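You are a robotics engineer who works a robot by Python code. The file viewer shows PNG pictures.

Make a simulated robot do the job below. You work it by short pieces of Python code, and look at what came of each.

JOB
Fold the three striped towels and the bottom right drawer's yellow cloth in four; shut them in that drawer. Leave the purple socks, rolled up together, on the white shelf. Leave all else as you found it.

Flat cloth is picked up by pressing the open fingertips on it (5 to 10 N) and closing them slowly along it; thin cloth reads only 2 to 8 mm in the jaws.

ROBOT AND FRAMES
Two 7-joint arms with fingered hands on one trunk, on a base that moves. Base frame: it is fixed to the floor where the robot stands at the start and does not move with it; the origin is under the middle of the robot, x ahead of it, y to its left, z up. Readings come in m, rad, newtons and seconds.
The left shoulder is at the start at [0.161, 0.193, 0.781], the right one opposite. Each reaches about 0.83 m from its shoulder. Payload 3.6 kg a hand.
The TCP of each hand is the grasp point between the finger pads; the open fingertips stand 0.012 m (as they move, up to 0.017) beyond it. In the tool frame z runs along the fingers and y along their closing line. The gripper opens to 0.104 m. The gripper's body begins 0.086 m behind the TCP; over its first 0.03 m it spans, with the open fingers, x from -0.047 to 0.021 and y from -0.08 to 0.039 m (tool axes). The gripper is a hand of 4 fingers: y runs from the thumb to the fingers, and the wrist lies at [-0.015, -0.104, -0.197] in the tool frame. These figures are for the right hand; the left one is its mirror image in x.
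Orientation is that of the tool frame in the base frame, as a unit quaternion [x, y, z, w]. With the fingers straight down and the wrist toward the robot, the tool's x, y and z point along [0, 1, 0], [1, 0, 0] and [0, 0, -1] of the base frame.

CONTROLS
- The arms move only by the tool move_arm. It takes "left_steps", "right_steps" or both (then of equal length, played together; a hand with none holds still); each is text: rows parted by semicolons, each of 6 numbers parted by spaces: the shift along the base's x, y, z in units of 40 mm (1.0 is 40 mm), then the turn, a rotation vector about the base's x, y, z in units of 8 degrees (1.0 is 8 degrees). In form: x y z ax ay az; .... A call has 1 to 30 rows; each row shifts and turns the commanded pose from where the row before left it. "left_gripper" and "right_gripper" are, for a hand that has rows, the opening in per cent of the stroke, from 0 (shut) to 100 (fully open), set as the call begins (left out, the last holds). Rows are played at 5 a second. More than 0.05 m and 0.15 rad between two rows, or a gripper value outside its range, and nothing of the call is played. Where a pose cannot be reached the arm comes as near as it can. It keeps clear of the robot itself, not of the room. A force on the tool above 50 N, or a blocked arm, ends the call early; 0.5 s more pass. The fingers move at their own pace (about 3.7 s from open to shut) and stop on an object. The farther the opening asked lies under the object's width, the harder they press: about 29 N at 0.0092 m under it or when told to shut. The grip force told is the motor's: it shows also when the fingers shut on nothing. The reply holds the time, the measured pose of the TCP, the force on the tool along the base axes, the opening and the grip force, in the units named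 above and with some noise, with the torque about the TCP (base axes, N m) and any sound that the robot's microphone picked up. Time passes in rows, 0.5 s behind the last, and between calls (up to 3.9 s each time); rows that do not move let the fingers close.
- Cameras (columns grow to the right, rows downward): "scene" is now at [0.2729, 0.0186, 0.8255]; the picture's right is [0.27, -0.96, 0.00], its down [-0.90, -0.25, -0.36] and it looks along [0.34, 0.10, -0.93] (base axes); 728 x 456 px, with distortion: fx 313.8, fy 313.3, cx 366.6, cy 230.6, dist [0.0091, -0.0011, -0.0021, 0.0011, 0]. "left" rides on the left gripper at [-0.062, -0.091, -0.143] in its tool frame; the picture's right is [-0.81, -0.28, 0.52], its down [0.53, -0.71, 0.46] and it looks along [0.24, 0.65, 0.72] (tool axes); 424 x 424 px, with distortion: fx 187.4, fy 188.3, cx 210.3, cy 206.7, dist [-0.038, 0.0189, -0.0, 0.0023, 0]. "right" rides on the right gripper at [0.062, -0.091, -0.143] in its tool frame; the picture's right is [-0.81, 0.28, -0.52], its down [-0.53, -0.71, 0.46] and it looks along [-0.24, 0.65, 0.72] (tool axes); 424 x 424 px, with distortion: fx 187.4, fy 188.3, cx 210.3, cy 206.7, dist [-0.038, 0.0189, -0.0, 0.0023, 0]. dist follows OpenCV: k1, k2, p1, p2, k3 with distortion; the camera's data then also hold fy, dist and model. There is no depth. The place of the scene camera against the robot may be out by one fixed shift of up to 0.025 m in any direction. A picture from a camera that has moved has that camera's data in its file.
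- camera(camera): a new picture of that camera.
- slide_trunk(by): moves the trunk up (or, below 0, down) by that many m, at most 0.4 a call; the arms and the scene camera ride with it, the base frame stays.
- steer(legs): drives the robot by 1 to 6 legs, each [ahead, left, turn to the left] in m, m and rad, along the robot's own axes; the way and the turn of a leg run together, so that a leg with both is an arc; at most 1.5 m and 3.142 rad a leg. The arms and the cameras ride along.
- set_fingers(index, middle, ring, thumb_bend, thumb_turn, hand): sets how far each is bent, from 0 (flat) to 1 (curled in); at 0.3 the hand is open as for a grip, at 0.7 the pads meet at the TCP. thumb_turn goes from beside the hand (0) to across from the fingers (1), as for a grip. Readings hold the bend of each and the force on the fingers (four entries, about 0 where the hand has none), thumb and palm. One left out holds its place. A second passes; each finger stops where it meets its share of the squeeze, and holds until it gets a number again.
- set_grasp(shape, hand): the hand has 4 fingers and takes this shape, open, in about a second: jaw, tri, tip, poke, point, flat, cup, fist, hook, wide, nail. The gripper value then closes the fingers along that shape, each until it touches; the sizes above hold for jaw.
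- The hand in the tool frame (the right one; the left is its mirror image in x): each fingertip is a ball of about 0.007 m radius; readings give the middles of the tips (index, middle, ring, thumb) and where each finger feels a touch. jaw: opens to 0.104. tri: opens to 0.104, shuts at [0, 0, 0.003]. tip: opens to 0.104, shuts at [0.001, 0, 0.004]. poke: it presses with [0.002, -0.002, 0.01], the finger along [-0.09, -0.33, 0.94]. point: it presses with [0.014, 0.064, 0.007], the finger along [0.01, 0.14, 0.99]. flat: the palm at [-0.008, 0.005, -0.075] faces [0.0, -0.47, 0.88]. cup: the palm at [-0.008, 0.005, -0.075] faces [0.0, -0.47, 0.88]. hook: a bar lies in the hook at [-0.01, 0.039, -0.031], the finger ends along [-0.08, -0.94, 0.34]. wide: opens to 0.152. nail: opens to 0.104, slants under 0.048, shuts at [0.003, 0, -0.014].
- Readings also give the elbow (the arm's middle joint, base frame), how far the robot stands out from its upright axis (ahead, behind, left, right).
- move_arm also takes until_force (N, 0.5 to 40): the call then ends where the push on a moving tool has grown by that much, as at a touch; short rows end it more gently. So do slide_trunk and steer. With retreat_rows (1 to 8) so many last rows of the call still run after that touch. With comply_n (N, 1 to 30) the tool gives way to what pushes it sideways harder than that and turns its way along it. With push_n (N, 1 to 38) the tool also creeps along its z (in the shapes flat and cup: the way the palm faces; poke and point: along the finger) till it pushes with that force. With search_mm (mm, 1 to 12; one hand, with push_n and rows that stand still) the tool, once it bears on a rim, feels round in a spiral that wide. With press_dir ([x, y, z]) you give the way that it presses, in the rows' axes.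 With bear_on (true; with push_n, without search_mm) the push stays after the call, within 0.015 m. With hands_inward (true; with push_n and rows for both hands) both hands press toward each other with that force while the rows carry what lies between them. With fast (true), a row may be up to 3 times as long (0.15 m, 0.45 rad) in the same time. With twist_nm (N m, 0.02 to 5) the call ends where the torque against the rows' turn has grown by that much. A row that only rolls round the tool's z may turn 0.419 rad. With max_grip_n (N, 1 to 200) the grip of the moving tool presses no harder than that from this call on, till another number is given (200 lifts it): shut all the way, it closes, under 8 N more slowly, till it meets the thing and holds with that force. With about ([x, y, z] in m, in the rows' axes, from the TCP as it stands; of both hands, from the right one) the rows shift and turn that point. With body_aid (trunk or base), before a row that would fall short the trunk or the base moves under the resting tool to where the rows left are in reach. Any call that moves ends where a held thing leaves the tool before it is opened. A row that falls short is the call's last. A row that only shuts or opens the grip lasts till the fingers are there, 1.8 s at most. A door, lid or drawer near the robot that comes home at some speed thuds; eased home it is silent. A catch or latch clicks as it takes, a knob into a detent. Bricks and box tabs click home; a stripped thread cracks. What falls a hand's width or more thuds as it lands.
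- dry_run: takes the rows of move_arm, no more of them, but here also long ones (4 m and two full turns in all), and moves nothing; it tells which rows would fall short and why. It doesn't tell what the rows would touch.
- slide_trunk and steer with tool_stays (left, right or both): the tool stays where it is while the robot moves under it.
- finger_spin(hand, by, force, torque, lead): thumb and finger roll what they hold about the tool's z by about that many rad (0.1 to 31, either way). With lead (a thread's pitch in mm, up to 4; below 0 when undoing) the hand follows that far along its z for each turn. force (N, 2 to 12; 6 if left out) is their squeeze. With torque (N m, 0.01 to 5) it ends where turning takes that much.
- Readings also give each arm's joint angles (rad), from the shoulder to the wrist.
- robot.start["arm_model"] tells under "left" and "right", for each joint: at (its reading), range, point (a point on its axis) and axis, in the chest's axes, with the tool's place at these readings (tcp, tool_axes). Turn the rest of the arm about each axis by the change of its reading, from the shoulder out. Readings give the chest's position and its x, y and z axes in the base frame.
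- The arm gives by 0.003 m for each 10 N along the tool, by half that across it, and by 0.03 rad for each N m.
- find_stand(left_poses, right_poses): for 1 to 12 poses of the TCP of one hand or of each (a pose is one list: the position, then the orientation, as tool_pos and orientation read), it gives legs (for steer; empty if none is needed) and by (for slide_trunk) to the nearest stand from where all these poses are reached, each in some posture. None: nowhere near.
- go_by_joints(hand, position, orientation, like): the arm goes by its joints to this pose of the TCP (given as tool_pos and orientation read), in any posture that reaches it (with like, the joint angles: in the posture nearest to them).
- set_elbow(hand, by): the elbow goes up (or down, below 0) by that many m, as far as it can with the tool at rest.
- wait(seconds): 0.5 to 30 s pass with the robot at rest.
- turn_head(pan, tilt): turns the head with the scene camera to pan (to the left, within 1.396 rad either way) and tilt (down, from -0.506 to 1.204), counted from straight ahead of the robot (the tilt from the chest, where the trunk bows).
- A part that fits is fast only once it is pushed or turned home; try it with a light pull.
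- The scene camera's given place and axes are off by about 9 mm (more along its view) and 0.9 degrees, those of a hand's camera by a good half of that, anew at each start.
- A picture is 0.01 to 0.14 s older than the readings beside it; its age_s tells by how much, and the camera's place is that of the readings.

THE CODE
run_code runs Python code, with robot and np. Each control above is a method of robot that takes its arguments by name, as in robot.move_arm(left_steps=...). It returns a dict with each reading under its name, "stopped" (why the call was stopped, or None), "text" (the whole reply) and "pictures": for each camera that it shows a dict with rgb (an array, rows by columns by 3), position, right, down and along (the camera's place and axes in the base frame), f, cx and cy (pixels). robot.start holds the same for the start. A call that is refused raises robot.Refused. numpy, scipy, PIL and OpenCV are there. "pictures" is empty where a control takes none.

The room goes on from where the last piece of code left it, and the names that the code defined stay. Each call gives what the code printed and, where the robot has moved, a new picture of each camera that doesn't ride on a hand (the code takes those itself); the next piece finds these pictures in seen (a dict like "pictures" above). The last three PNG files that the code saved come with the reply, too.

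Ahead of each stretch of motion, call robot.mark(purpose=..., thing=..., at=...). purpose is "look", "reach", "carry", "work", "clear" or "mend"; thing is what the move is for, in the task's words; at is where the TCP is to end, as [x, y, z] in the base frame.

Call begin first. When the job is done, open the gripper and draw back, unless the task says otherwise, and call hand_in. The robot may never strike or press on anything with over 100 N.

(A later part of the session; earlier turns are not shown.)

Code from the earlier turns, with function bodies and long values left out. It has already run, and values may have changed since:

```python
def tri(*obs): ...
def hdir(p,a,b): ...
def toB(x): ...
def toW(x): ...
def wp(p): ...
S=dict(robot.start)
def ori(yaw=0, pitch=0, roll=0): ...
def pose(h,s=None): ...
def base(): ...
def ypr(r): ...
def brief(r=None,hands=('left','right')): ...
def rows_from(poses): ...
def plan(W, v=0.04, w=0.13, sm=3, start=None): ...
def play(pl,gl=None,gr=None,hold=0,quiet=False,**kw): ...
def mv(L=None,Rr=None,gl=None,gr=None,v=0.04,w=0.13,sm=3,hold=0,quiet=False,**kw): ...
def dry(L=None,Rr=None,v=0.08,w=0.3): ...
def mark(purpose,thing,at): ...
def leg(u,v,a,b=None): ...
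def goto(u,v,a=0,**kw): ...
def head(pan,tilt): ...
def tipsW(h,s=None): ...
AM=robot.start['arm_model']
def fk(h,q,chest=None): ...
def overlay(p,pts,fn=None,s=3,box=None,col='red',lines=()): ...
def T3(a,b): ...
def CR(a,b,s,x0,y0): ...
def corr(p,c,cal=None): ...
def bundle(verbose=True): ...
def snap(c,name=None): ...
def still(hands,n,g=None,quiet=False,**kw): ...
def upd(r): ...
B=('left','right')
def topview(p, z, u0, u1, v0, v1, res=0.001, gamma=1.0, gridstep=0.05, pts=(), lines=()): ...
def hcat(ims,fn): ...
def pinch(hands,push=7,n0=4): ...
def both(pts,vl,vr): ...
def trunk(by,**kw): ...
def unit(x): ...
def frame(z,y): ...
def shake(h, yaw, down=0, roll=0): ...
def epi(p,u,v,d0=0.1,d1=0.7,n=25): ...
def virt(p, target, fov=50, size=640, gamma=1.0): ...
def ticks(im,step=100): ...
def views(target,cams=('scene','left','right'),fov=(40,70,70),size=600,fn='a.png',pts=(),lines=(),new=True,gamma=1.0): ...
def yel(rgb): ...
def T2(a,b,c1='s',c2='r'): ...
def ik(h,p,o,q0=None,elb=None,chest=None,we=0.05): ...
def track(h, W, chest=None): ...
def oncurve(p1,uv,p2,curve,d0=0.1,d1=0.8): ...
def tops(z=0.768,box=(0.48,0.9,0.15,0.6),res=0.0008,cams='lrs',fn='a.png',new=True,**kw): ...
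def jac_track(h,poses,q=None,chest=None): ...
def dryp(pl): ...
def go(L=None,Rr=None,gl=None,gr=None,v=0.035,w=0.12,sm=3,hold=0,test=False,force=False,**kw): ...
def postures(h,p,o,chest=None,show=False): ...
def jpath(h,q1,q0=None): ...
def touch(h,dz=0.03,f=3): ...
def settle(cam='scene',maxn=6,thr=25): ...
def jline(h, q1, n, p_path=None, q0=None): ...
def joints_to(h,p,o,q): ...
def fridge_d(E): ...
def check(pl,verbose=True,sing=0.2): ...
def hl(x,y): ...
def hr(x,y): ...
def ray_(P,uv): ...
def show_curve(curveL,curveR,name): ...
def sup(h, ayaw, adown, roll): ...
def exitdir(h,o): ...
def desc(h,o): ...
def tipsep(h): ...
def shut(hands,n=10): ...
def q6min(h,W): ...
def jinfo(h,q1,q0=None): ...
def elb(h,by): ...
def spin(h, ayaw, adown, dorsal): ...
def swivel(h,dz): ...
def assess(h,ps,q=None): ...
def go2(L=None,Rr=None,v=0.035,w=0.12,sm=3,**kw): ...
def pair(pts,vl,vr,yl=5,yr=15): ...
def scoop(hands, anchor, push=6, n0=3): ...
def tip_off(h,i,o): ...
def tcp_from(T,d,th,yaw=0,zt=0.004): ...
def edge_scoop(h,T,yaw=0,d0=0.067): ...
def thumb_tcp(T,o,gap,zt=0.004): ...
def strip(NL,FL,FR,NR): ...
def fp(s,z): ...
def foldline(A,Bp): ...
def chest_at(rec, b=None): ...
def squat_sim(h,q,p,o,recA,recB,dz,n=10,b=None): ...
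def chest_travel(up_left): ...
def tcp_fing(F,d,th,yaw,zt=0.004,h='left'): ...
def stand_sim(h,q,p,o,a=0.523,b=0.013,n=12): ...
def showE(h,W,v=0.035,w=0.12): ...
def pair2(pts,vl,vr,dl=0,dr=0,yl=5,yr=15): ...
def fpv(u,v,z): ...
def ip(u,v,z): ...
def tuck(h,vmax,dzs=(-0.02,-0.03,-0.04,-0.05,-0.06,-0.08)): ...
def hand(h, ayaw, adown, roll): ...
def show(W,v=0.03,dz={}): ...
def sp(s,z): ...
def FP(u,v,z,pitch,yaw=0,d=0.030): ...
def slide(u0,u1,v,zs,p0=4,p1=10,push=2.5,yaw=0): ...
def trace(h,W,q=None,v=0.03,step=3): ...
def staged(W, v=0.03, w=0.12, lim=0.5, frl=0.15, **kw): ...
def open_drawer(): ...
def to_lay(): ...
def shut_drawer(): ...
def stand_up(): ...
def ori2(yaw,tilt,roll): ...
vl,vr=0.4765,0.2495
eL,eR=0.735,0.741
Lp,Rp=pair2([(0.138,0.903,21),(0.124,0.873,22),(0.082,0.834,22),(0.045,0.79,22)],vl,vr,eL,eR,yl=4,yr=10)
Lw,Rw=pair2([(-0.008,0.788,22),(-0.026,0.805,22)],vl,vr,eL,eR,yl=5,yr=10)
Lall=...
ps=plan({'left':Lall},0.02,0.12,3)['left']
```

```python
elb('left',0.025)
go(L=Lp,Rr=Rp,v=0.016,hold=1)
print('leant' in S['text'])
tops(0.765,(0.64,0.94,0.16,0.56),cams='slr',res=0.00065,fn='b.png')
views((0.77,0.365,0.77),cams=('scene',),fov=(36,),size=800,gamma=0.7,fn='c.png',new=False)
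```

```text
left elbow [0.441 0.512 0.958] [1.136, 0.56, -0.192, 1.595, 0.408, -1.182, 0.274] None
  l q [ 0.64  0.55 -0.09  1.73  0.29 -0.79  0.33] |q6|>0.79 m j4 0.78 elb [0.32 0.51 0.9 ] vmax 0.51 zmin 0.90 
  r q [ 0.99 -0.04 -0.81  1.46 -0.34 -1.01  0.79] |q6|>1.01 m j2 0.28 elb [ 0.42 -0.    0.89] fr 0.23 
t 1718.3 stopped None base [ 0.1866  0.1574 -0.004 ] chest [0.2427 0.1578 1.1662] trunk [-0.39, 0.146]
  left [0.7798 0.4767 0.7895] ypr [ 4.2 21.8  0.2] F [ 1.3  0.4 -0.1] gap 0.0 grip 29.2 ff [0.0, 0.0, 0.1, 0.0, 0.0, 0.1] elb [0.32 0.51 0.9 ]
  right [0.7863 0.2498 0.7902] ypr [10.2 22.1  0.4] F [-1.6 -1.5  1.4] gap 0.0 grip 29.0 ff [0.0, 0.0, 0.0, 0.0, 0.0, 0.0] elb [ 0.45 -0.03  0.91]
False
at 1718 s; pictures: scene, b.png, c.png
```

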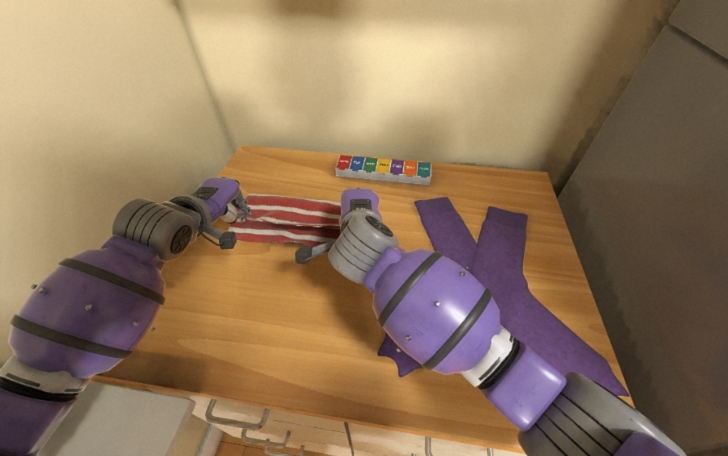

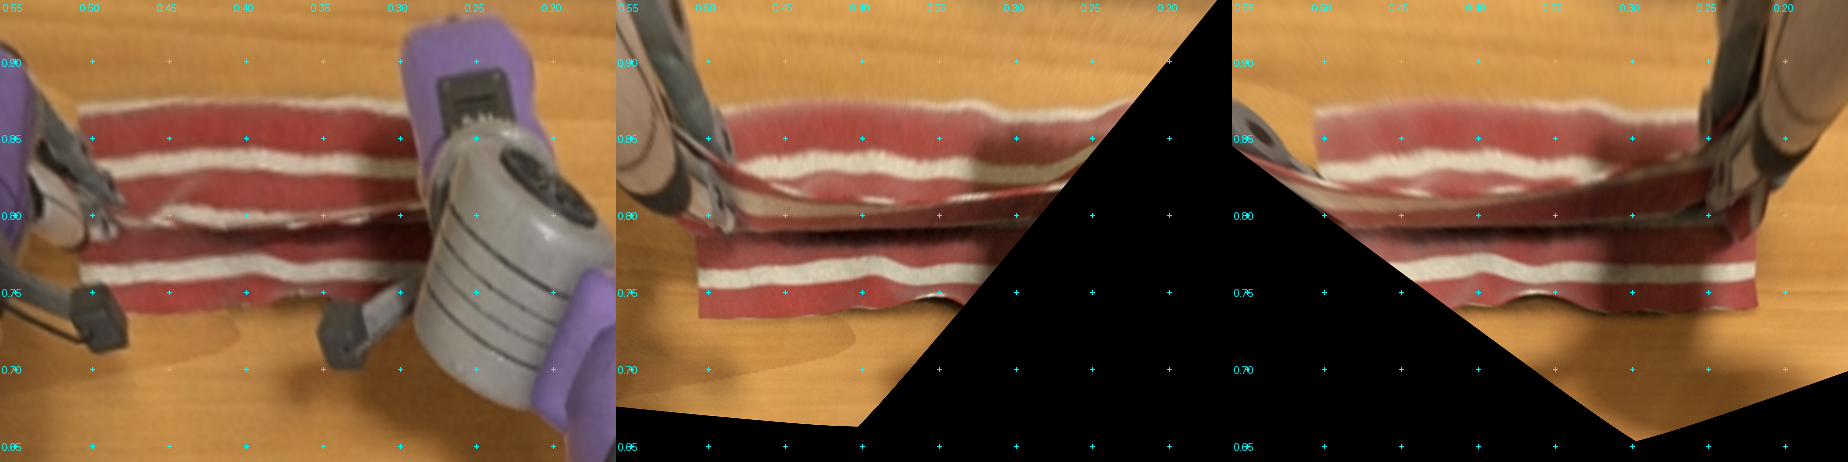

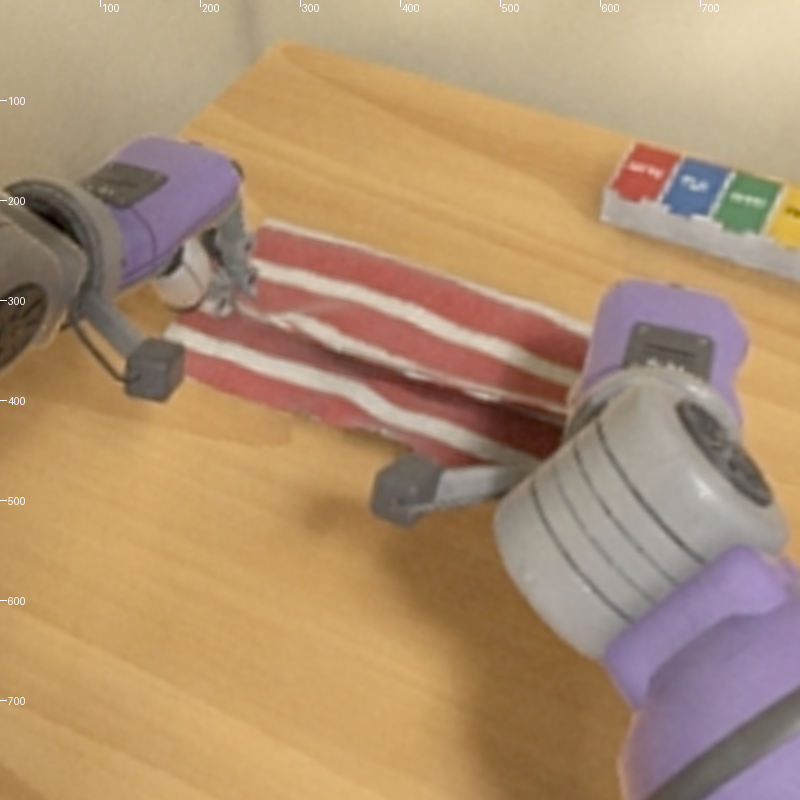

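```python
mark('clear','red striped towel',(0.73,0.45,0.875))
Lw,Rw=pair2([(-0.008,0.788,22),(-0.026,0.805,22)],vl,vr,eL,eR,yl=5,yr=10)
Lw+=[((0.735,0.44,0.87),ori(-10,14,0))]; Rw+=[((0.68,0.13,0.90),ori(14,31,0))]
show({'left':Lw,'right':Rw})
ps=plan({'left':Lw,'right':Rw},0.02,0.12,3)
for h in ps: print([np.round(t[2][3],2).tolist() for t in jac_track(h,ps[h][1:])])
```

```text
left {'vmax': 0.57, 'fr': 0.71, 'q6': 0.8, 'err': 0.0, 'q': [0.7, 0.78, -0.12, 1.99, 0.68, -1.1, 0.24], 'e': [0.33, 0.57, 0.94]}
right {'vmax': -0.03, 'fr': 0.07, 'q6': 1.08, 'err': 0.0, 'q': [0.91, 0.54, -0.9, 2.31, -0.2, -1.27, 0.89], 'e': [0.39, -0.17, 0.91]}
dist 0.227 0.316
[[0.32, 0.51, 0.89], [0.3, 0.51, 0.89], [0.29, 0.52, 0.89], [0.27, 0.52, 0.89], [0.26, 0.52, 0.9], [0.27, 0.53, 0.9], [0.27, 0.54, 0.91], [0.28, 0.55, 0.91], [0.29, 0.55, 0.92], [0.3, 0.56, 0.93], [0.31, 0.56, 0.93], [0.32, 0.57, 0.94], [0.33, 0.57, 0.94], [0.33, 0.57, 0.94]]
[[0.45, -0.03, 0.9], [0.44, -0.03, 0.9], [0.43, -0.04, 0.89], [0.42, -0.04, 0.89], [0.42, -0.05, 0.89], [0.41, -0.06, 0.88], [0.41, -0.08, 0.88], [0.41, -0.09, 0.89], [0.4, -0.11, 0.89], [0.4, -0.13, 0.89], [0.4, -0.14, 0.9], [0.39, -0.16, 0.9], [0.39, -0.17, 0.9], [0.39, -0.17, 0.91]]
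at 1718 s; pictures: none, as the robot has not moved
```

```python
Lw,Rw=pair2([(-0.008,0.788,22),(-0.026,0.805,22)],vl,vr,eL,eR,yl=5,yr=10)
Lw+=[((0.72,0.465,0.84),ori(0,19,0)),((0.77,0.43,0.87),ori(-10,14,0))]; Rw+=[((0.72,0.22,0.85),ori(11,25,0)),((0.765,0.16,0.91),ori(12,31,0))]
show({'left':Lw,'right':Rw})
ps=plan({'left':Lw,'right':Rw},0.02,0.12,3)
for h in ps: print([np.round(t[2][3],2).tolist() for t in jac_track(h,ps[h][1:])])
```

```text
left {'vmax': 0.55, 'fr': 0.7, 'q6': 0.8, 'err': 0.0, 'q': [0.84, 0.71, -0.2, 1.87, 0.65, -1.11, 0.21], 'e': [0.36, 0.55, 0.94]}
right {'vmax': -0.03, 'fr': 0.11, 'q6': 1.08, 'err': 0.0, 'q': [1.09, 0.36, -0.87, 2.0, -0.13, -1.2, 0.84], 'e': [0.44, -0.12, 0.92]}
dist 0.227 0.273
[[0.32, 0.51, 0.89], [0.31, 0.51, 0.89], [0.29, 0.52, 0.89], [0.27, 0.52, 0.89], [0.26, 0.52, 0.9], [0.27, 0.53, 0.9], [0.28, 0.54, 0.91], [0.29, 0.55, 0.91], [0.3, 0.55, 0.92], [0.32, 0.55, 0.92], [0.33, 0.55, 0.93], [0.35, 0.55, 0.93], [0.36, 0.55, 0.94], [0.36, 0.55, 0.94]]
[[0.45, -0.03, 0.9], [0.44, -0.03, 0.9], [0.43, -0.04, 0.89], [0.42, -0.04, 0.89], [0.42, -0.05, 0.89], [0.42, -0.05, 0.89], [0.42, -0.06, 0.89], [0.42, -0.07, 0.89], [0.43, -0.08, 0.9], [0.43, -0.09, 0.9], [0.43, -0.1, 0.91], [0.44, -0.11, 0.91], [0.44, -0.12, 0.91], [0.44, -0.12, 0.92]]
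at 1718 s; pictures: none, as the robot has not moved
```

```python
Lw,Rw=pair2([(-0.008,0.788,22),(-0.026,0.805,22)],vl,vr,eL,eR,yl=5,yr=10)
Lw+=[((0.722,0.465,0.84),ori(0,19,0)),((0.775,0.425,0.875),ori(-10,14,0))]; Rw+=[((0.725,0.235,0.845),ori(10,25,0)),((0.785,0.175,0.905),ori(10,33,0))]
show({'left':Lw,'right':Rw})
still(B,4,g=35,quiet=True)
go(L=Lw,Rr=Rw,v=[0.012,0.015,0.02,0.03])
print('leant' in S['text'])
tops(0.765,(0.64,0.94,0.16,0.56),cams='slr',res=0.00065,fn='b.png')
```

```text
left {'vmax': 0.55, 'fr': 0.7, 'q6': 0.8, 'err': 0.0, 'q': [0.87, 0.7, -0.21, 1.87, 0.64, -1.13, 0.21], 'e': [0.37, 0.55, 0.94]}
right {'vmax': -0.03, 'fr': 0.13, 'q6': 1.08, 'err': 0.0, 'q': [1.11, 0.29, -0.89, 1.89, -0.22, -1.16, 0.88], 'e': [0.45, -0.1, 0.91]}
dist 0.227 0.252
  l q [ 0.87  0.7  -0.21  1.87  0.64 -1.13  0.21] |q6|>0.80 m j4 0.48 elb [0.37 0.55 0.94] vmax 0.55 zmin 0.89 
  r q [ 1.11  0.29 -0.89  1.89 -0.22 -1.16  0.88] |q6|>1.07 m j2 0.46 elb [ 0.45 -0.1   0.91] fr 0.13 
t 1723.2 stopped None base [ 0.1866  0.1574 -0.004 ] chest [0.2427 0.1578 1.1662] trunk [-0.39, 0.146]
  left [0.775  0.4251 0.8751] ypr [-10.1  14.3  -0.2] F [ 0.8  0.4 -0.6] gap 0.0372 grip 0.1 ff [0.0, 0.0, 0.0, 0.1, 0.1, 0.1] elb [0.37 0.55 0.94]
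  right [0.7851 0.174  0.9046] ypr [10.1 32.7 -0.2] F [-1.9 -1.7  1.3] gap 0.0367 grip 0.0 ff [0.0, 0.0, 0.1, 0.0, 0.1, 0.0] elb [ 0.45 -0.1   0.91]
False
at 1723 s; pictures: scene, b.png
```

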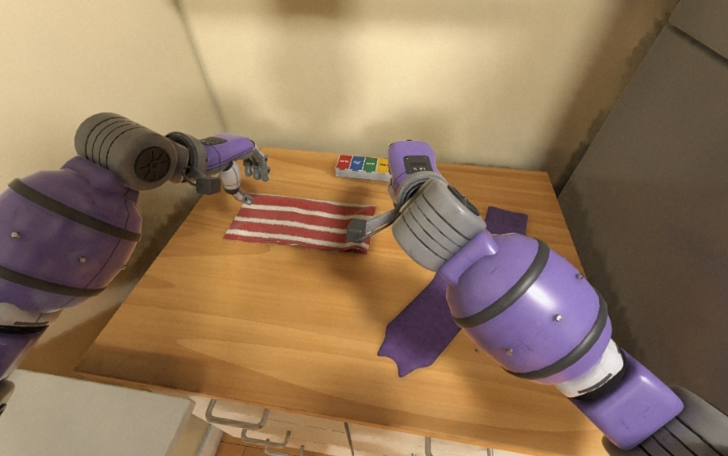

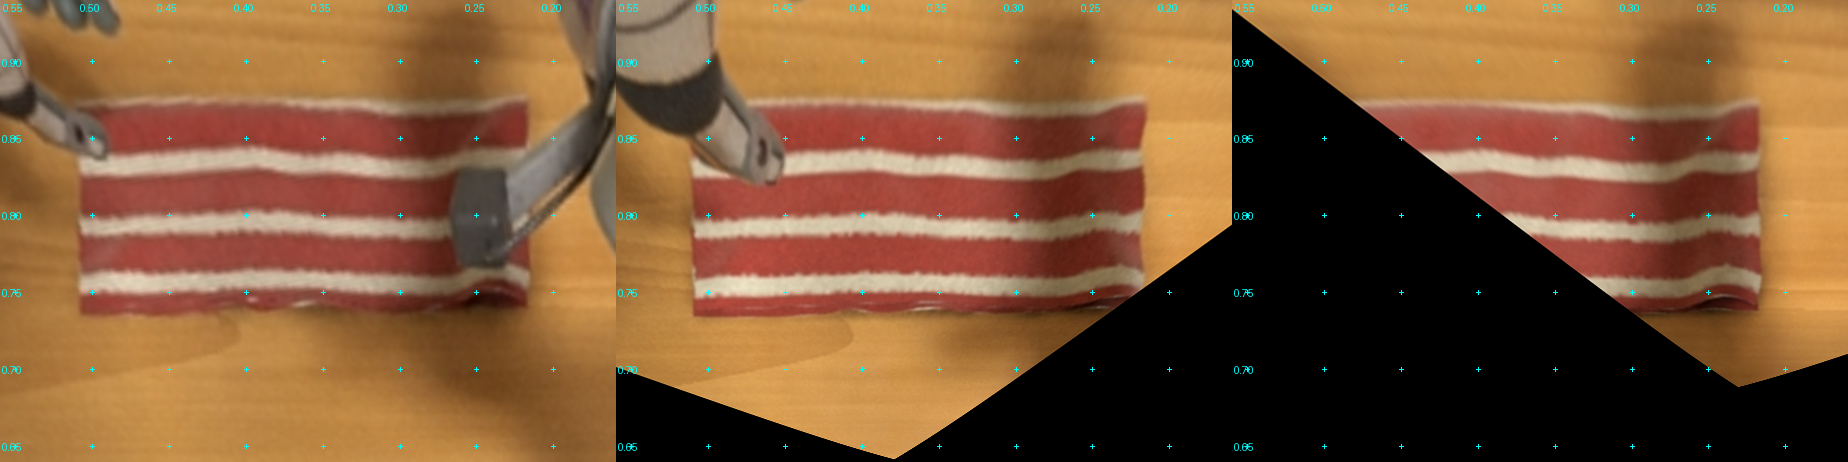

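```python
mr,ml,ax,yaw2,Ls=strip((0.735,0.508),(0.870,0.508),(0.872,0.216),(0.739,0.217)); lat=np.array([ax[1],-ax[0]])
print(mr,ml,yaw2,Ls,sp(Ls/2,0.8))
oL=ori(yaw2,0,0)
Lq=[((0.795,0.395,0.872),ori(-42,5,0)),(sp(Ls/2+0.01,0.84),ori(yaw2+12,0,0)),(sp(Ls/2,0.797),oL)]
ps=plan({'left':Lq+[(sp(Ls/2,0.768),oL)]},0.02,0.12,3)['left']
for dz in (0,-0.015,-0.03):
    q=swivel('left',dz)[0] if dz else None
    T=jac_track('left',ps[1:],q); print(dz,'err',round(max(t[1] for t in T),4),'q6',round(min(abs(t[0][5]) for t in T),2),np.round(T[-1][0],2)); print('   ',[np.round(t[2][3],2).tolist() for t in T[::2]])
print(AM['left']['range'])
```

```text
[0.8055 0.2165] [0.8025 0.508 ] -89.41035584791865 0.2915154369840472 [0.8    0.3622 0.8   ]
0 err 0.0002 q6 1.12 [ 1.56  0.33 -0.63  0.47  1.35 -1.48 -1.68]
    [[0.37, 0.55, 0.94], [0.4, 0.55, 0.96], [0.42, 0.54, 0.97], [0.45, 0.53, 0.99], [0.47, 0.51, 1.0], [0.5, 0.49, 1.01], [0.52, 0.46, 1.02], [0.53, 0.44, 1.03]]
-0.015 err 0.0002 q6 1.17 [ 1.55  0.32 -0.56  0.47  1.29 -1.49 -1.68]
    [[0.38, 0.53, 0.93], [0.4, 0.54, 0.94], [0.43, 0.53, 0.96], [0.45, 0.52, 0.98], [0.47, 0.51, 0.99], [0.5, 0.49, 1.0], [0.52, 0.46, 1.02], [0.53, 0.44, 1.03]]
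-0.03 err 0.0002 q6 1.24 [ 1.54  0.31 -0.49  0.47  1.22 -1.51 -1.69]
    [[0.38, 0.51, 0.91], [0.4, 0.51, 0.93], [0.43, 0.51, 0.95], [0.45, 0.51, 0.97], [0.48, 0.5, 0.98], [0.5, 0.48, 1.0], [0.52, 0.45, 1.01], [0.53, 0.44, 1.02]]
[[-1.15192, 2.96706], [-0.40143, 2.56563], [-2.56563, 2.56563], [0.03491, 2.51327], [-2.86234, 2.86234], [-2.00713, 2.00713], [-3.00197, 3.00197]]
at 1723 s; pictures: none, as the robot has not moved
```

```python
mark('reach','red striped towel, centre line',sp(Ls/2,0.775))
go(L=Lq,gl=80,v=0.02)
print('leant' in S['text'],np.round(tipsW('left'),3).tolist())
views(sp(Ls/2,0.775),cams=('scene','left'),fov=(34,80),size=600,pts=[np.r_[t[:2],0.765] for t in tipsW('left')])
tops(0.765,(0.68,0.93,0.19,0.55),cams='s',res=0.0005,fn='b.png',new=False)
```

```text
l q [ 1.54  0.39 -0.62  0.63  1.36 -1.53 -1.57] |q6|>1.12 m j6 0.48 elb [0.53 0.45 1.03] vmax 0.55 zmin 0.94 
t 1726.6 stopped None base [ 0.1866  0.1574 -0.004 ] chest [0.2427 0.1578 1.1662] trunk [-0.39, 0.146]
  left [0.7995 0.3622 0.7974] ypr [-89.4   0.2  -0. ] F [ 0.4  0.4 -0.3] gap 0.0832 grip 0.0 ff [0.1, 0.0, 0.0, 0.0, 0.0, 0.0] elb [0.53 0.45 1.02]
False [[0.793, 0.315, 0.794], [0.811, 0.314, 0.794], [0.828, 0.314, 0.798], [0.799, 0.412, 0.794]]
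at 1727 s; pictures: scene, a.png, b.png
```

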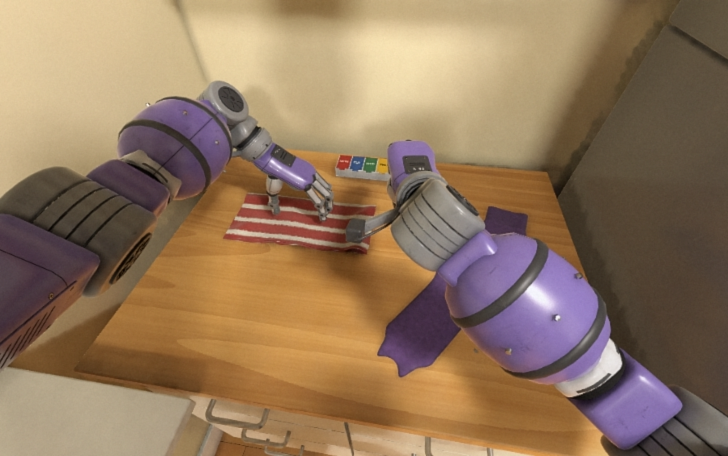

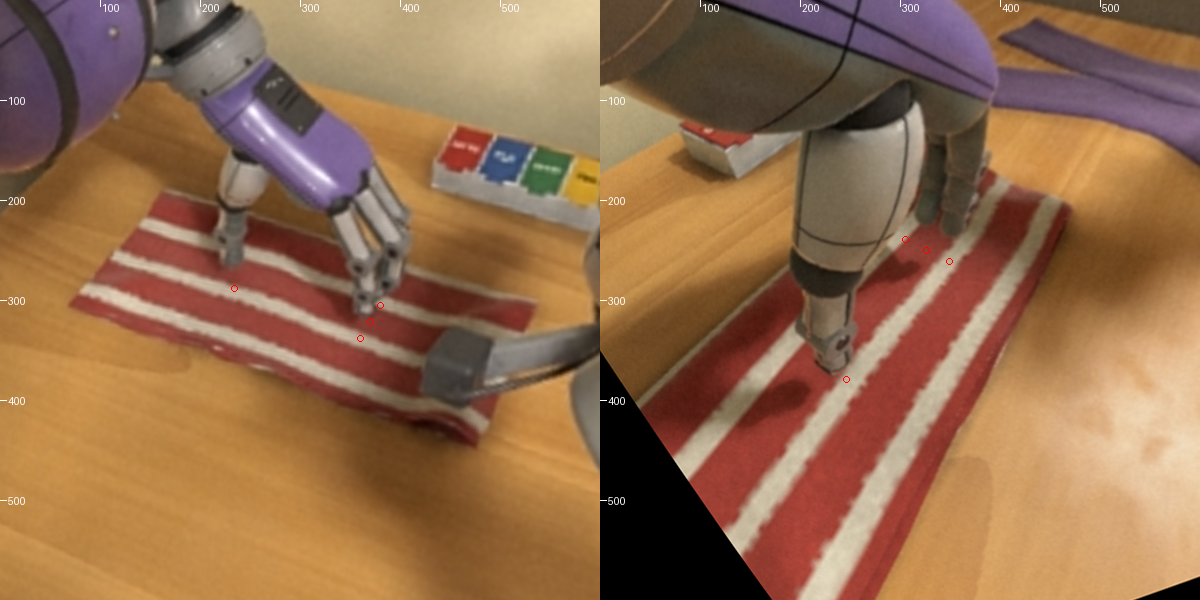

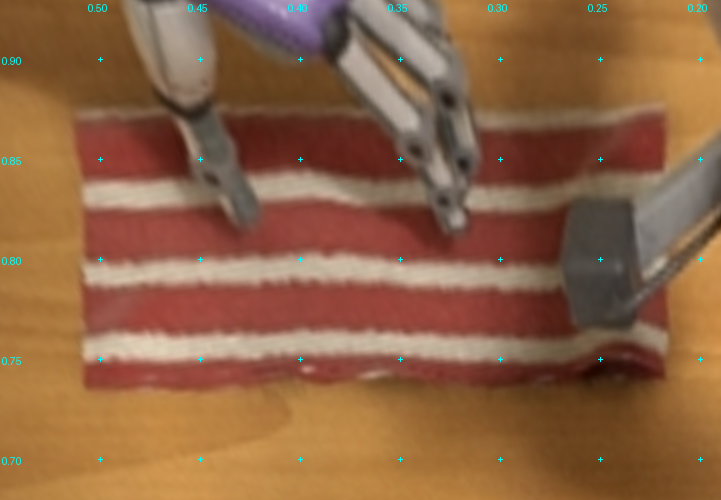

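```python
play(plan({'left':[(sp(Ls/2,0.768)-[0.003,0,0],oL)]},0.004,0.1,1),until_force=2,quiet=True)
print(np.round(tipsW('left'),3).tolist())
mark('work','red striped towel: second fold',sp(Ls/2,0.92))
still(['left'],3,push_n=6,quiet=True)
for i in range(3):
    r=still(['left'],14 if i==0 else 6,g=0,push_n=6,quiet=True,max_grip_n=200)
    if not r['stopped'] and S['left_grasp_force']>20: break
brief(hands=['left']); print(tipsep('left'),np.round(tipsW('left'),3).tolist())
views(sp(Ls/2,0.78),cams=('scene','left','right'),fov=(30,70,50),size=640)
```

```text
[[0.792, 0.315, 0.769], [0.809, 0.315, 0.77], [0.826, 0.314, 0.774], [0.798, 0.412, 0.77]]
t 1736.7 stopped None base [ 0.1866  0.1574 -0.004 ] chest [0.2424 0.1577 1.1662] trunk [-0.39, 0.146]
  left [0.7982 0.3619 0.773 ] ypr [-89.8  -0.2   0.4] F [ 1.2 -0.6  5.3] gap 0.0 grip 29.0 ff [0.0, 0.0, 0.1, 0.1, 0.1, 0.1] elb [0.53 0.44 1.02]
[0.0164 0.0169 0.0152] [[0.793, 0.361, 0.769], [0.809, 0.36, 0.769], [0.826, 0.362, 0.773], [0.8, 0.377, 0.77]]
at 1737 s; pictures: scene, a.png
```

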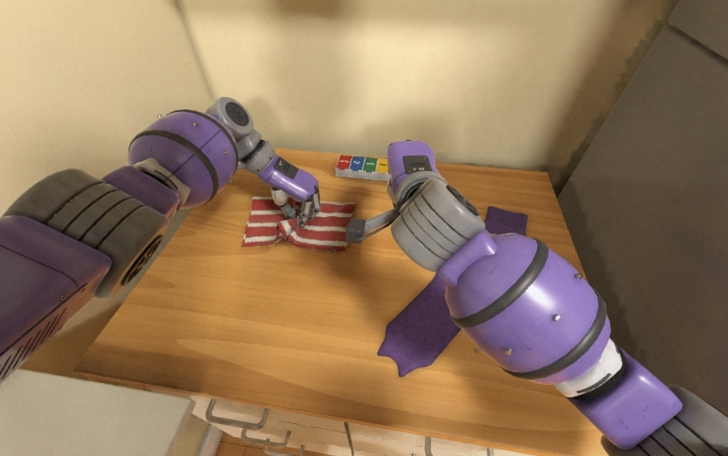

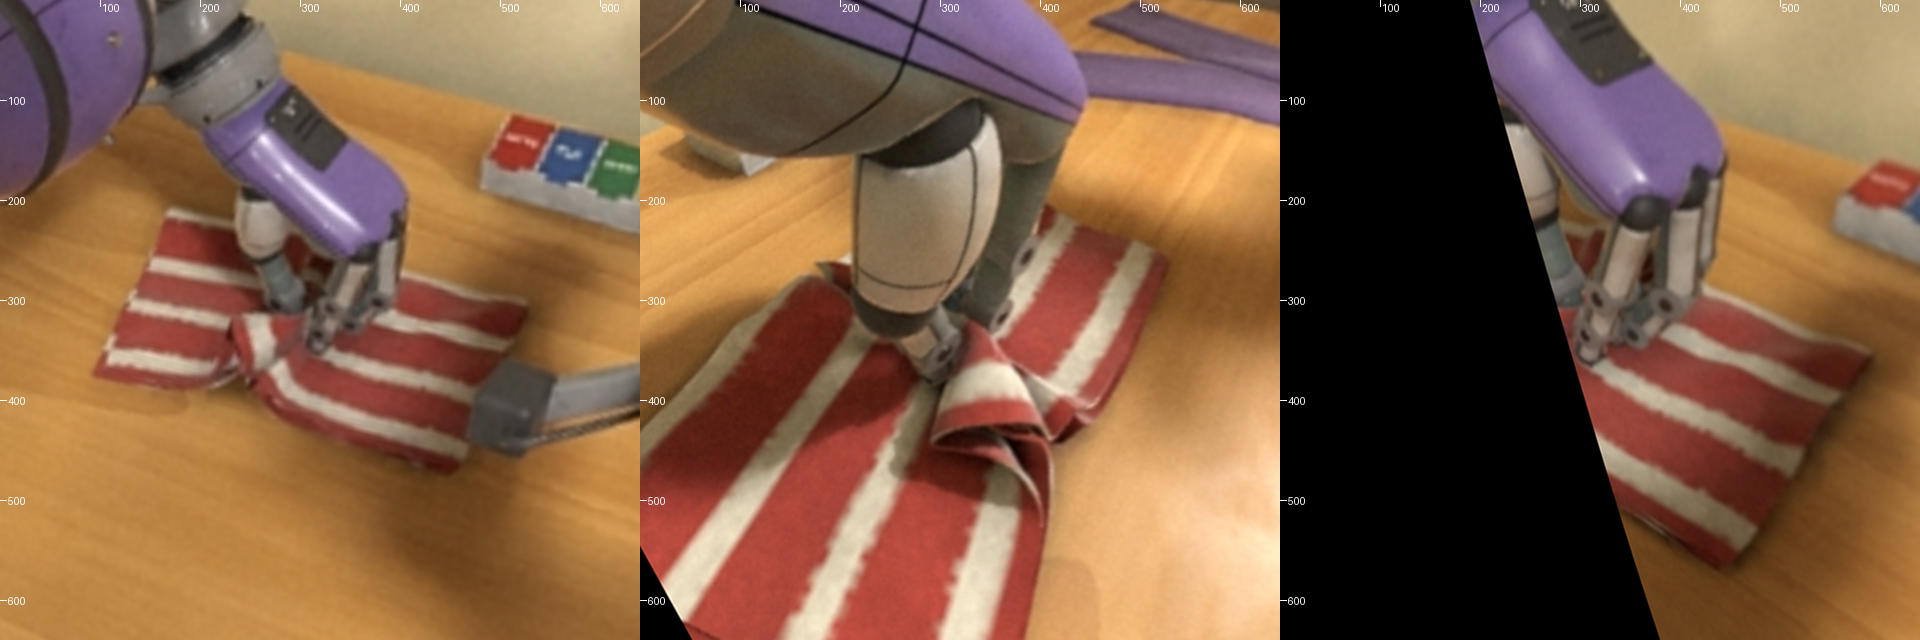

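```python
p,o=pose('left')
go(L=[(p+[0,0,0.06],o)],v=0.008)
print(tipsep('left'))
views(sp(Ls/2,0.80),cams=('scene','left','right'),fov=(30,70,50),size=560,fn='b.png')
if min(tipsep('left')[:2])>0.0135:
    go(L=[(p+[-0.008,0,0.14],ori(yaw2+5,0,0))],v=0.011,hold=2)
    print(tipsep('left'))
    views(pose('left')[0]-[0,0,0.05],cams=('scene','left','right'),fov=(28,70,55),size=640,gamma=0.85)
```

```text
l q [ 1.54  0.42 -0.58  0.78  1.34 -1.6  -1.47] |q6|>1.50 m j6 0.41 elb [0.52 0.46 1.03] vmax 0.46 zmin 1.02 
t 1739.0 stopped None base [ 0.1866  0.1574 -0.004 ] chest [0.2427 0.1578 1.1662] trunk [-0.39, 0.146]
  left [0.7971 0.3624 0.8294] ypr [-89.8  -0.2   0.1] F [ 0.4  0.7 -0.9] gap 0.0 grip 29.3 ff [0.0, 0.0, 0.1, 0.1, 0.0, 0.0] elb [0.52 0.46 1.03]
[0.0155 0.0155 0.0135]
  l q [ 1.55  0.5  -0.52  1.04  1.37 -1.7  -1.18] |q6|>1.61 m j6 0.31 elb [0.52 0.49 1.04] vmax 0.49 zmin 1.03 
t 1741.5 stopped None base [ 0.1866  0.1574 -0.004 ] chest [0.2427 0.1579 1.1662] trunk [-0.39, 0.146]
  left [0.791  0.3618 0.9132] ypr [-84.4   0.2  -0.1] F [ 0.5  0.3 -1. ] gap 0.0 grip 28.8 ff [0.0, 0.0, 0.1, 0.0, 0.0, 0.0] elb [0.52 0.49 1.04]
[0.0155 0.0155 0.0135]
at 1742 s; pictures: scene, b.png, a.png
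```

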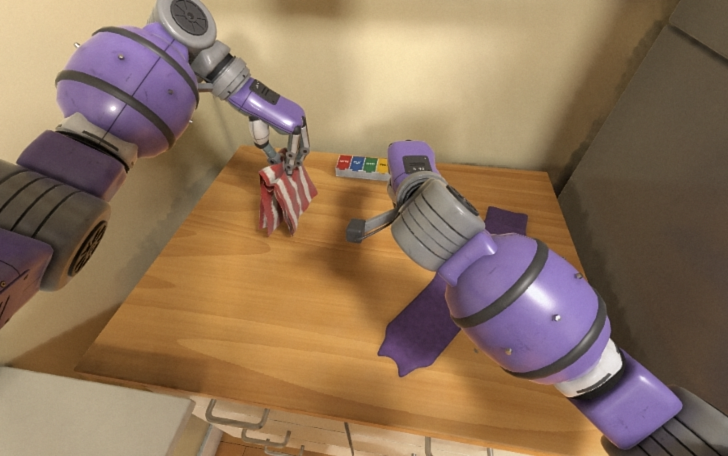

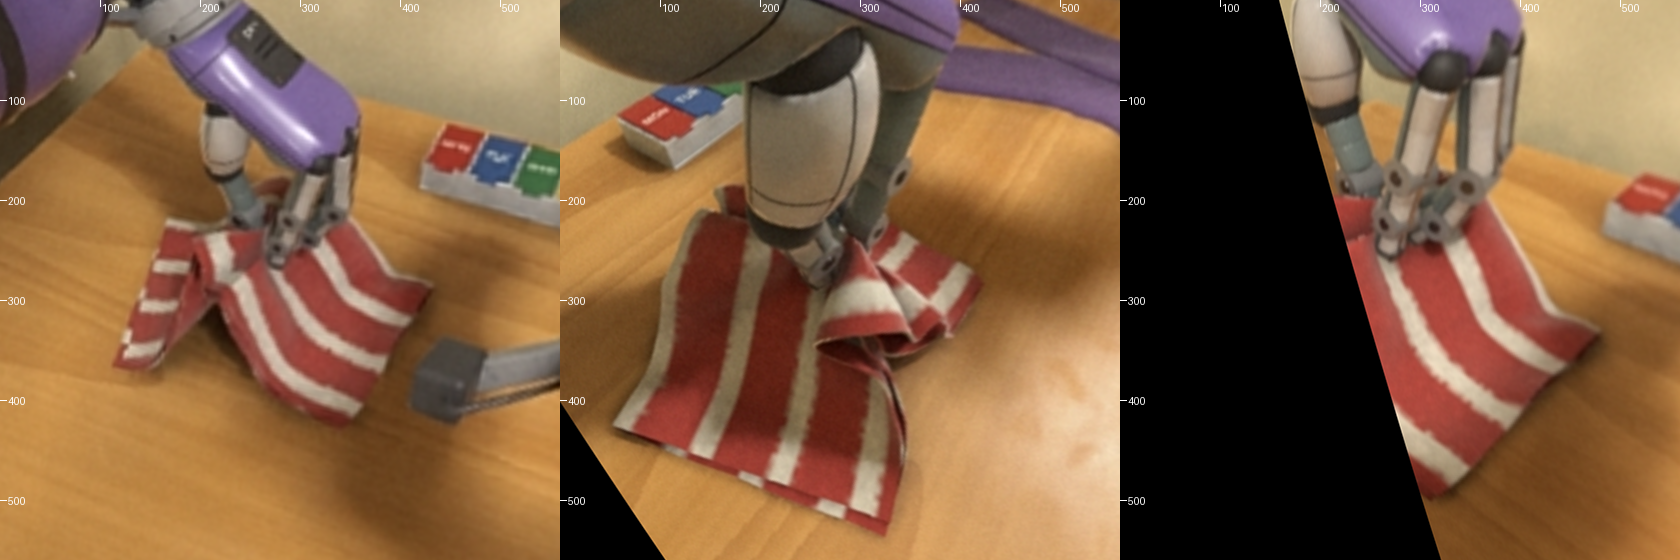

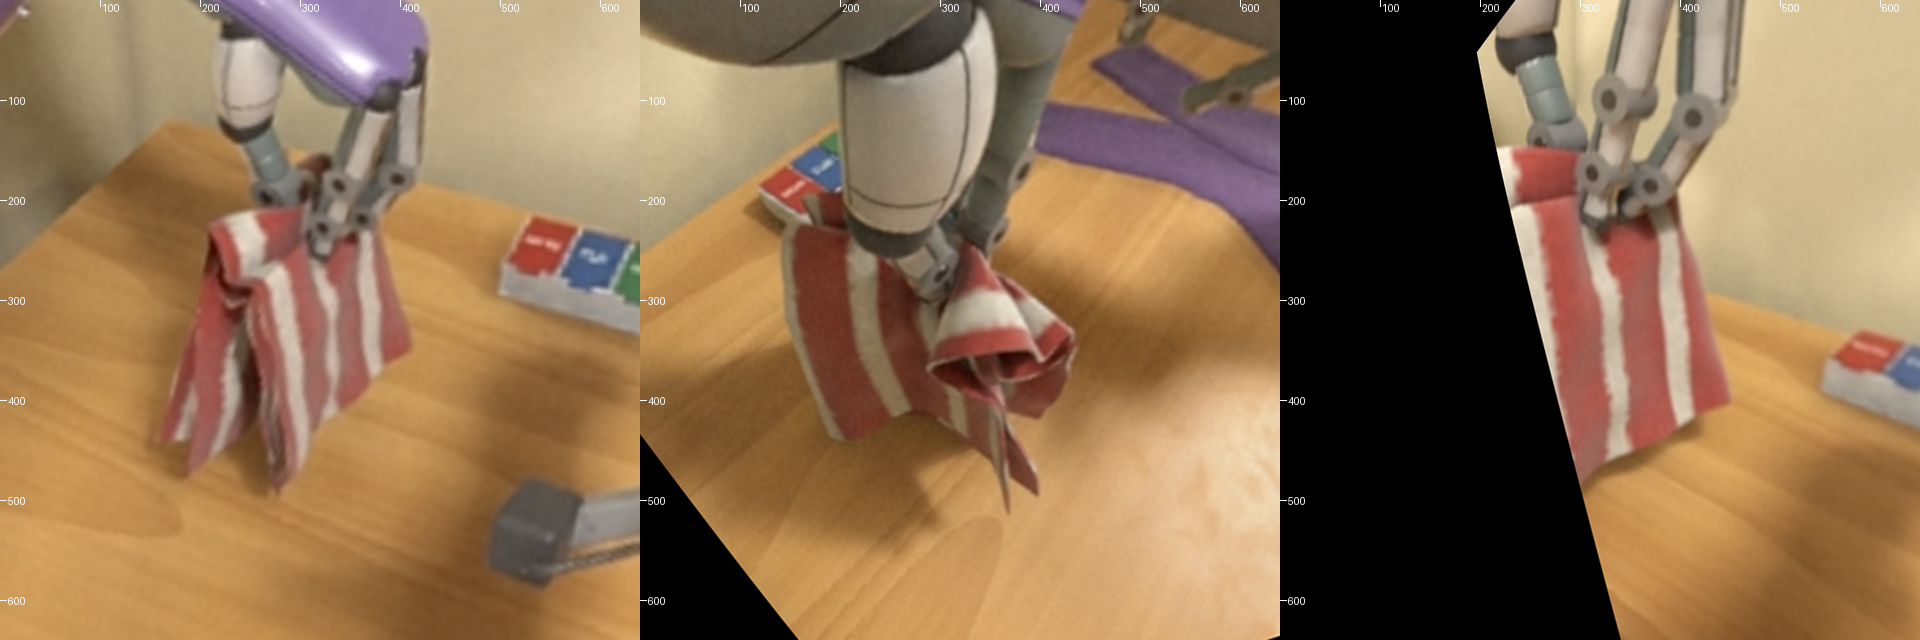

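```python
mark('carry','red striped towel',(0.385,-0.055,0.148))
Lq=[((0.745,0.355,0.94),ori(-55,2,0)),((0.70,0.335,0.97),ori(-5,12,0))]
for dz in (-0.03,-0.05,-0.07):
    q,d=swivel('left',dz); ps=plan({'left':Lq},0.022,0.1,3)['left']; T=jac_track('left',ps[1:],q); print(round(d,3),[np.round(t[2][3],2).tolist() for t in T[::2]],np.round(T[-1][0],2))
```

```text
-0.027 [[0.53, 0.41, 1.0], [0.51, 0.41, 0.98], [0.49, 0.41, 0.96], [0.48, 0.4, 0.94], [0.47, 0.38, 0.92], [0.45, 0.37, 0.91], [0.44, 0.35, 0.9], [0.43, 0.34, 0.89], [0.42, 0.33, 0.89]] [ 0.95 -0.07  0.08  2.3   0.04 -1.9  -0.15]
-0.027 [[0.53, 0.41, 1.0], [0.51, 0.41, 0.98], [0.49, 0.41, 0.96], [0.48, 0.4, 0.94], [0.47, 0.38, 0.92], [0.45, 0.37, 0.91], [0.44, 0.35, 0.9], [0.43, 0.34, 0.89], [0.42, 0.33, 0.89]] [ 0.95 -0.07  0.08  2.3   0.04 -1.9  -0.15]
-0.027 [[0.53, 0.41, 1.0], [0.51, 0.41, 0.98], [0.49, 0.41, 0.96], [0.48, 0.4, 0.94], [0.47, 0.38, 0.92], [0.45, 0.37, 0.91], [0.44, 0.35, 0.9], [0.43, 0.34, 0.89], [0.42, 0.33, 0.89]] [ 0.95 -0.07  0.08  2.3   0.04 -1.9  -0.15]
at 1742 s; pictures: none, as the robot has not moved
```

```python
Lq=[((0.755,0.35,0.935),ori(-55,3,0)),((0.715,0.33,0.955),ori(-5,16,0))]
for dz in (0,-0.01,-0.02):
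    q,d=swivel('left',dz); ps=plan({'left':Lq},0.022,0.1,3)['left']; T=jac_track('left',ps[1:],q); print(round(d,3),[np.round(t[2][3],2).tolist() for t in T[::2]],np.round(T[-1][0],2))
```

```text
0.0 [[0.51, 0.49, 1.03], [0.49, 0.51, 1.02], [0.47, 0.52, 1.0], [0.45, 0.53, 0.99], [0.43, 0.54, 0.98], [0.42, 0.54, 0.96], [0.41, 0.54, 0.95], [0.4, 0.53, 0.94], [0.4, 0.52, 0.93]] [ 0.98  0.6  -0.35  2.28  0.39 -1.57  0.57]
-0.009 [[0.51, 0.48, 1.02], [0.5, 0.49, 1.0], [0.48, 0.5, 0.98], [0.46, 0.51, 0.97], [0.44, 0.51, 0.95], [0.42, 0.51, 0.94], [0.41, 0.5, 0.93], [0.4, 0.49, 0.91], [0.4, 0.48, 0.91]] [ 0.92  0.45 -0.23  2.28  0.32 -1.63  0.41]
-0.02 [[0.52, 0.45, 1.01], [0.5, 0.46, 0.99], [0.48, 0.46, 0.97], [0.47, 0.46, 0.95], [0.45, 0.46, 0.93], [0.43, 0.45, 0.91], [0.42, 0.43, 0.9], [0.4, 0.42, 0.89], [0.4, 0.41, 0.88]] [ 0.88  0.2  -0.08  2.28  0.2  -1.7   0.15]
at 1742 s; pictures: none, as the robot has not moved
```

```python
go(L=Lq,v=0.022,w=0.09)
print('leant' in S['text'],tipsep('left'))
views(pose('left')[0]-[0,0,0.04],cams=('scene','left','right'),fov=(26,65,60),size=640,gamma=0.8)
if 'leant' not in S['text']:
    goto(-0.195,0.038,0.0); print('leant' in S['text'],S['stopped'])
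Lw=[((0.35,0.165,0.83),ori(8,26,0))]; Rw=[((0.33,-0.014,0.76),ori(-3,25,0))]
show({'left':Lw,'right':Rw})
ps=plan({'left':Lw,'right':Rw},0.03,0.12,3)
for h in ps: print([np.round(t[2][3],2).tolist() for t in jac_track(h,ps[h][1:])])
```

```text
l q [ 0.97  0.6  -0.35  2.28  0.39 -1.57  0.57] |q6|>1.40 m j4 0.23 elb [0.4  0.52 0.93] vmax 0.54 zmin 0.93 
t 1747.2 stopped None base [ 0.1866  0.1574 -0.004 ] chest [0.2426 0.1578 1.1665] trunk [-0.39, 0.146]
  left [0.7154 0.3296 0.9546] ypr [-5.  15.5  0. ] F [ 1.   0.2 -0.9] gap 0.0 grip 29.5 ff [0.0, 0.1, 0.0, 0.0, 0.0, 0.1] elb [0.41 0.52 0.94]
False [0.0157 0.0171 0.0154]
t 1750.6 stopped None base [-0.1877  0.0369 -0.001 ] chest [-0.1358  0.0379  1.1665] trunk [-0.39, 0.146]
  left [0.3375 0.2106 0.9552] ypr [-4.6 15.9  0.1] F [ 0.9  0.1 -0.8] gap 0.0 grip 29.4 ff [0.0, 0.1, 0.0, 0.1, 0.1, 0.0] elb [0.03 0.4  0.94]
  right [0.4068 0.0549 0.9048] ypr [10.1 32.7 -0.2] F [-1.3 -1.7  1.1] gap 0.0367 grip 0.0 ff [0.0, 0.1, 0.1, 0.0, 0.0, 0.1] elb [ 0.07 -0.22  0.92]
False None
left {'vmax': 0.4, 'fr': 0.46, 'q6': 1.24, 'err': 0.0, 'q': [0.71, 0.41, -0.61, 2.08, -0.36, -1.24, 0.89], 'e': [-0.04, 0.34, 0.87]}
right {'vmax': -0.22, 'fr': 0.32, 'q6': 1.17, 'err': 0.0, 'q': [0.76, 0.38, -0.9, 1.89, -0.5, -1.18, 1.13], 'e': [-0.02, -0.25, 0.87]}
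dist 0.177 0.193
[[0.02, 0.4, 0.93], [0.02, 0.39, 0.93], [0.0, 0.39, 0.91], [-0.01, 0.38, 0.9], [-0.02, 0.36, 0.89], [-0.03, 0.35, 0.88], [-0.03, 0.34, 0.88], [-0.04, 0.34, 0.87]]
[[0.06, -0.22, 0.91], [0.05, -0.23, 0.9], [0.04, -0.23, 0.9], [0.02, -0.24, 0.89], [0.01, -0.24, 0.88], [-0.01, -0.25, 0.88], [-0.02, -0.25, 0.87], [-0.02, -0.25, 0.87]]
at 1751 s; pictures: scene, a.png
```

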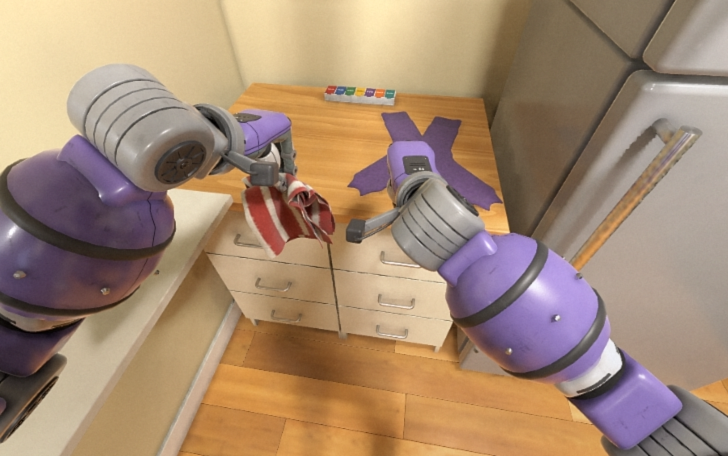

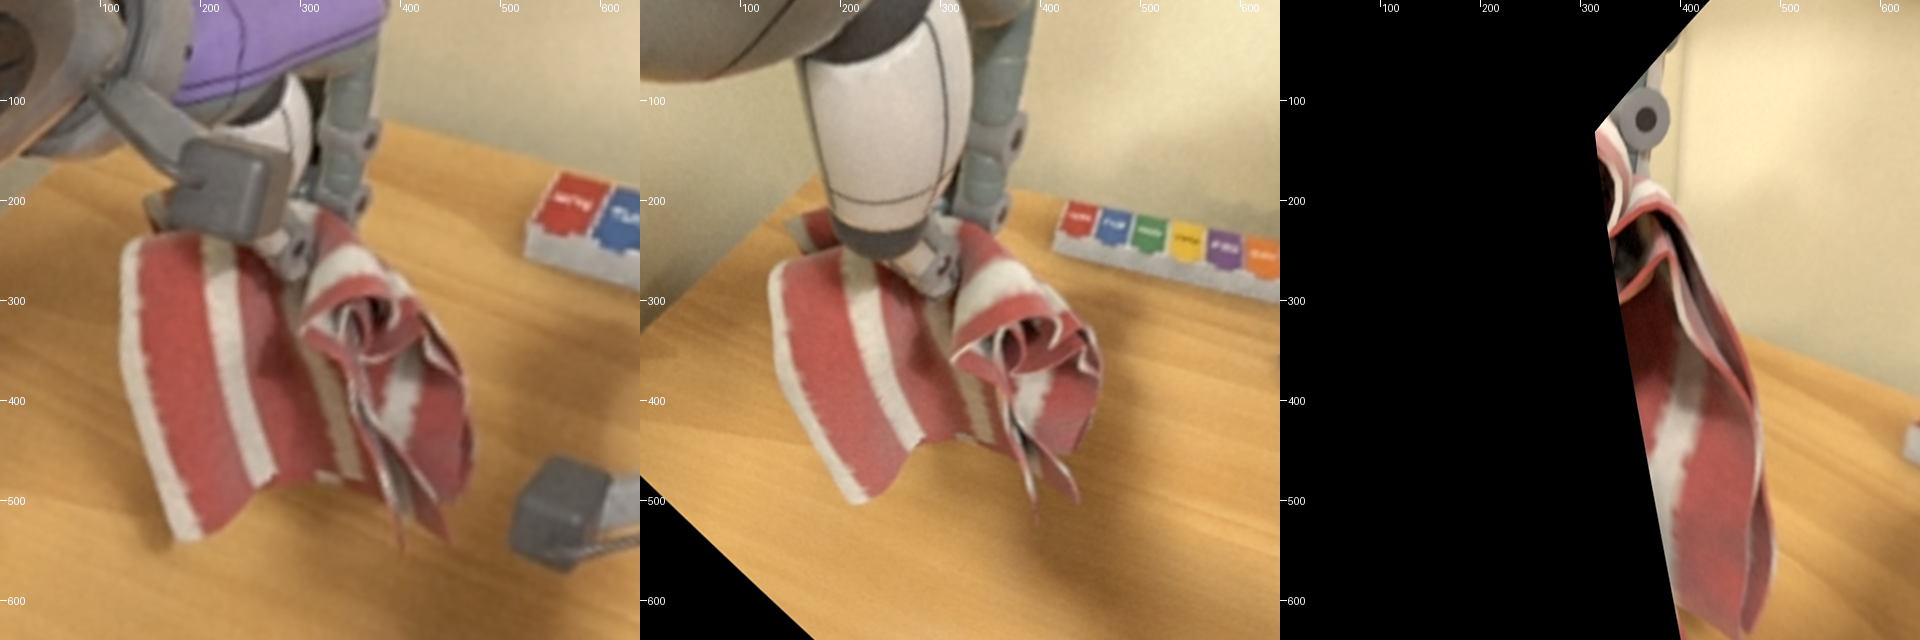

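```python
mark('reach','bottom right drawer',(0.457,0.03,0.201))
go(L=Lw,Rr=Rw,v=0.03,gr=27)
print('leant' in S['text'])
tuck('left',0.25)
print('leant' in S['text'])
if toW(np.array(S['left_elbow']))[1]<0.275:
    r=trunk(-0.13); print('leant' in S['text'])
    if not r['stopped'] and toW(np.array(S['left_elbow']))[1]<0.29:
        r=trunk(-0.25); print('leant' in S['text'])
```

```text
l q [ 0.71  0.41 -0.61  2.08 -0.36 -1.24  0.89] |q6|>1.24 m j4 0.24 elb [-0.04  0.34  0.87] vmax 0.40 zmin 0.87 
  r q [ 0.76  0.38 -0.9   1.89 -0.5  -1.18  1.13] |q6|>1.17 m j4 0.59 elb [-0.02 -0.25  0.87] fr 0.32 
t 1753.8 stopped None base [-0.188   0.0367 -0.001 ] chest [-0.1359  0.0379  1.1671] trunk [-0.39, 0.146]
  left [0.3497 0.1651 0.8296] ypr [ 7.9 26.2 -0. ] F [ 1.4  0.4 -0.3] gap 0.0 grip 29.2 ff [0.0, 0.1, 0.0, 0.0, 0.0, 0.0] elb [-0.04  0.34  0.87]
  right [ 0.3316 -0.0139  0.7602] ypr [-3.  25.2 -0.1] F [-1.3 -1.9  0.7] gap 0.0283 grip 0.1 ff [0.0, 0.0, 0.0, 0.1, 0.0, 0.0] elb [-0.02 -0.25  0.87]
False
tuck -0.028 [-0.087  0.229  0.846]
left elbow [-0.069  0.278  0.851] [0.579, 0.19, -0.4, 2.075, -0.398, -1.138, 0.621] None
False
at 1755 s; pictures: scene
```

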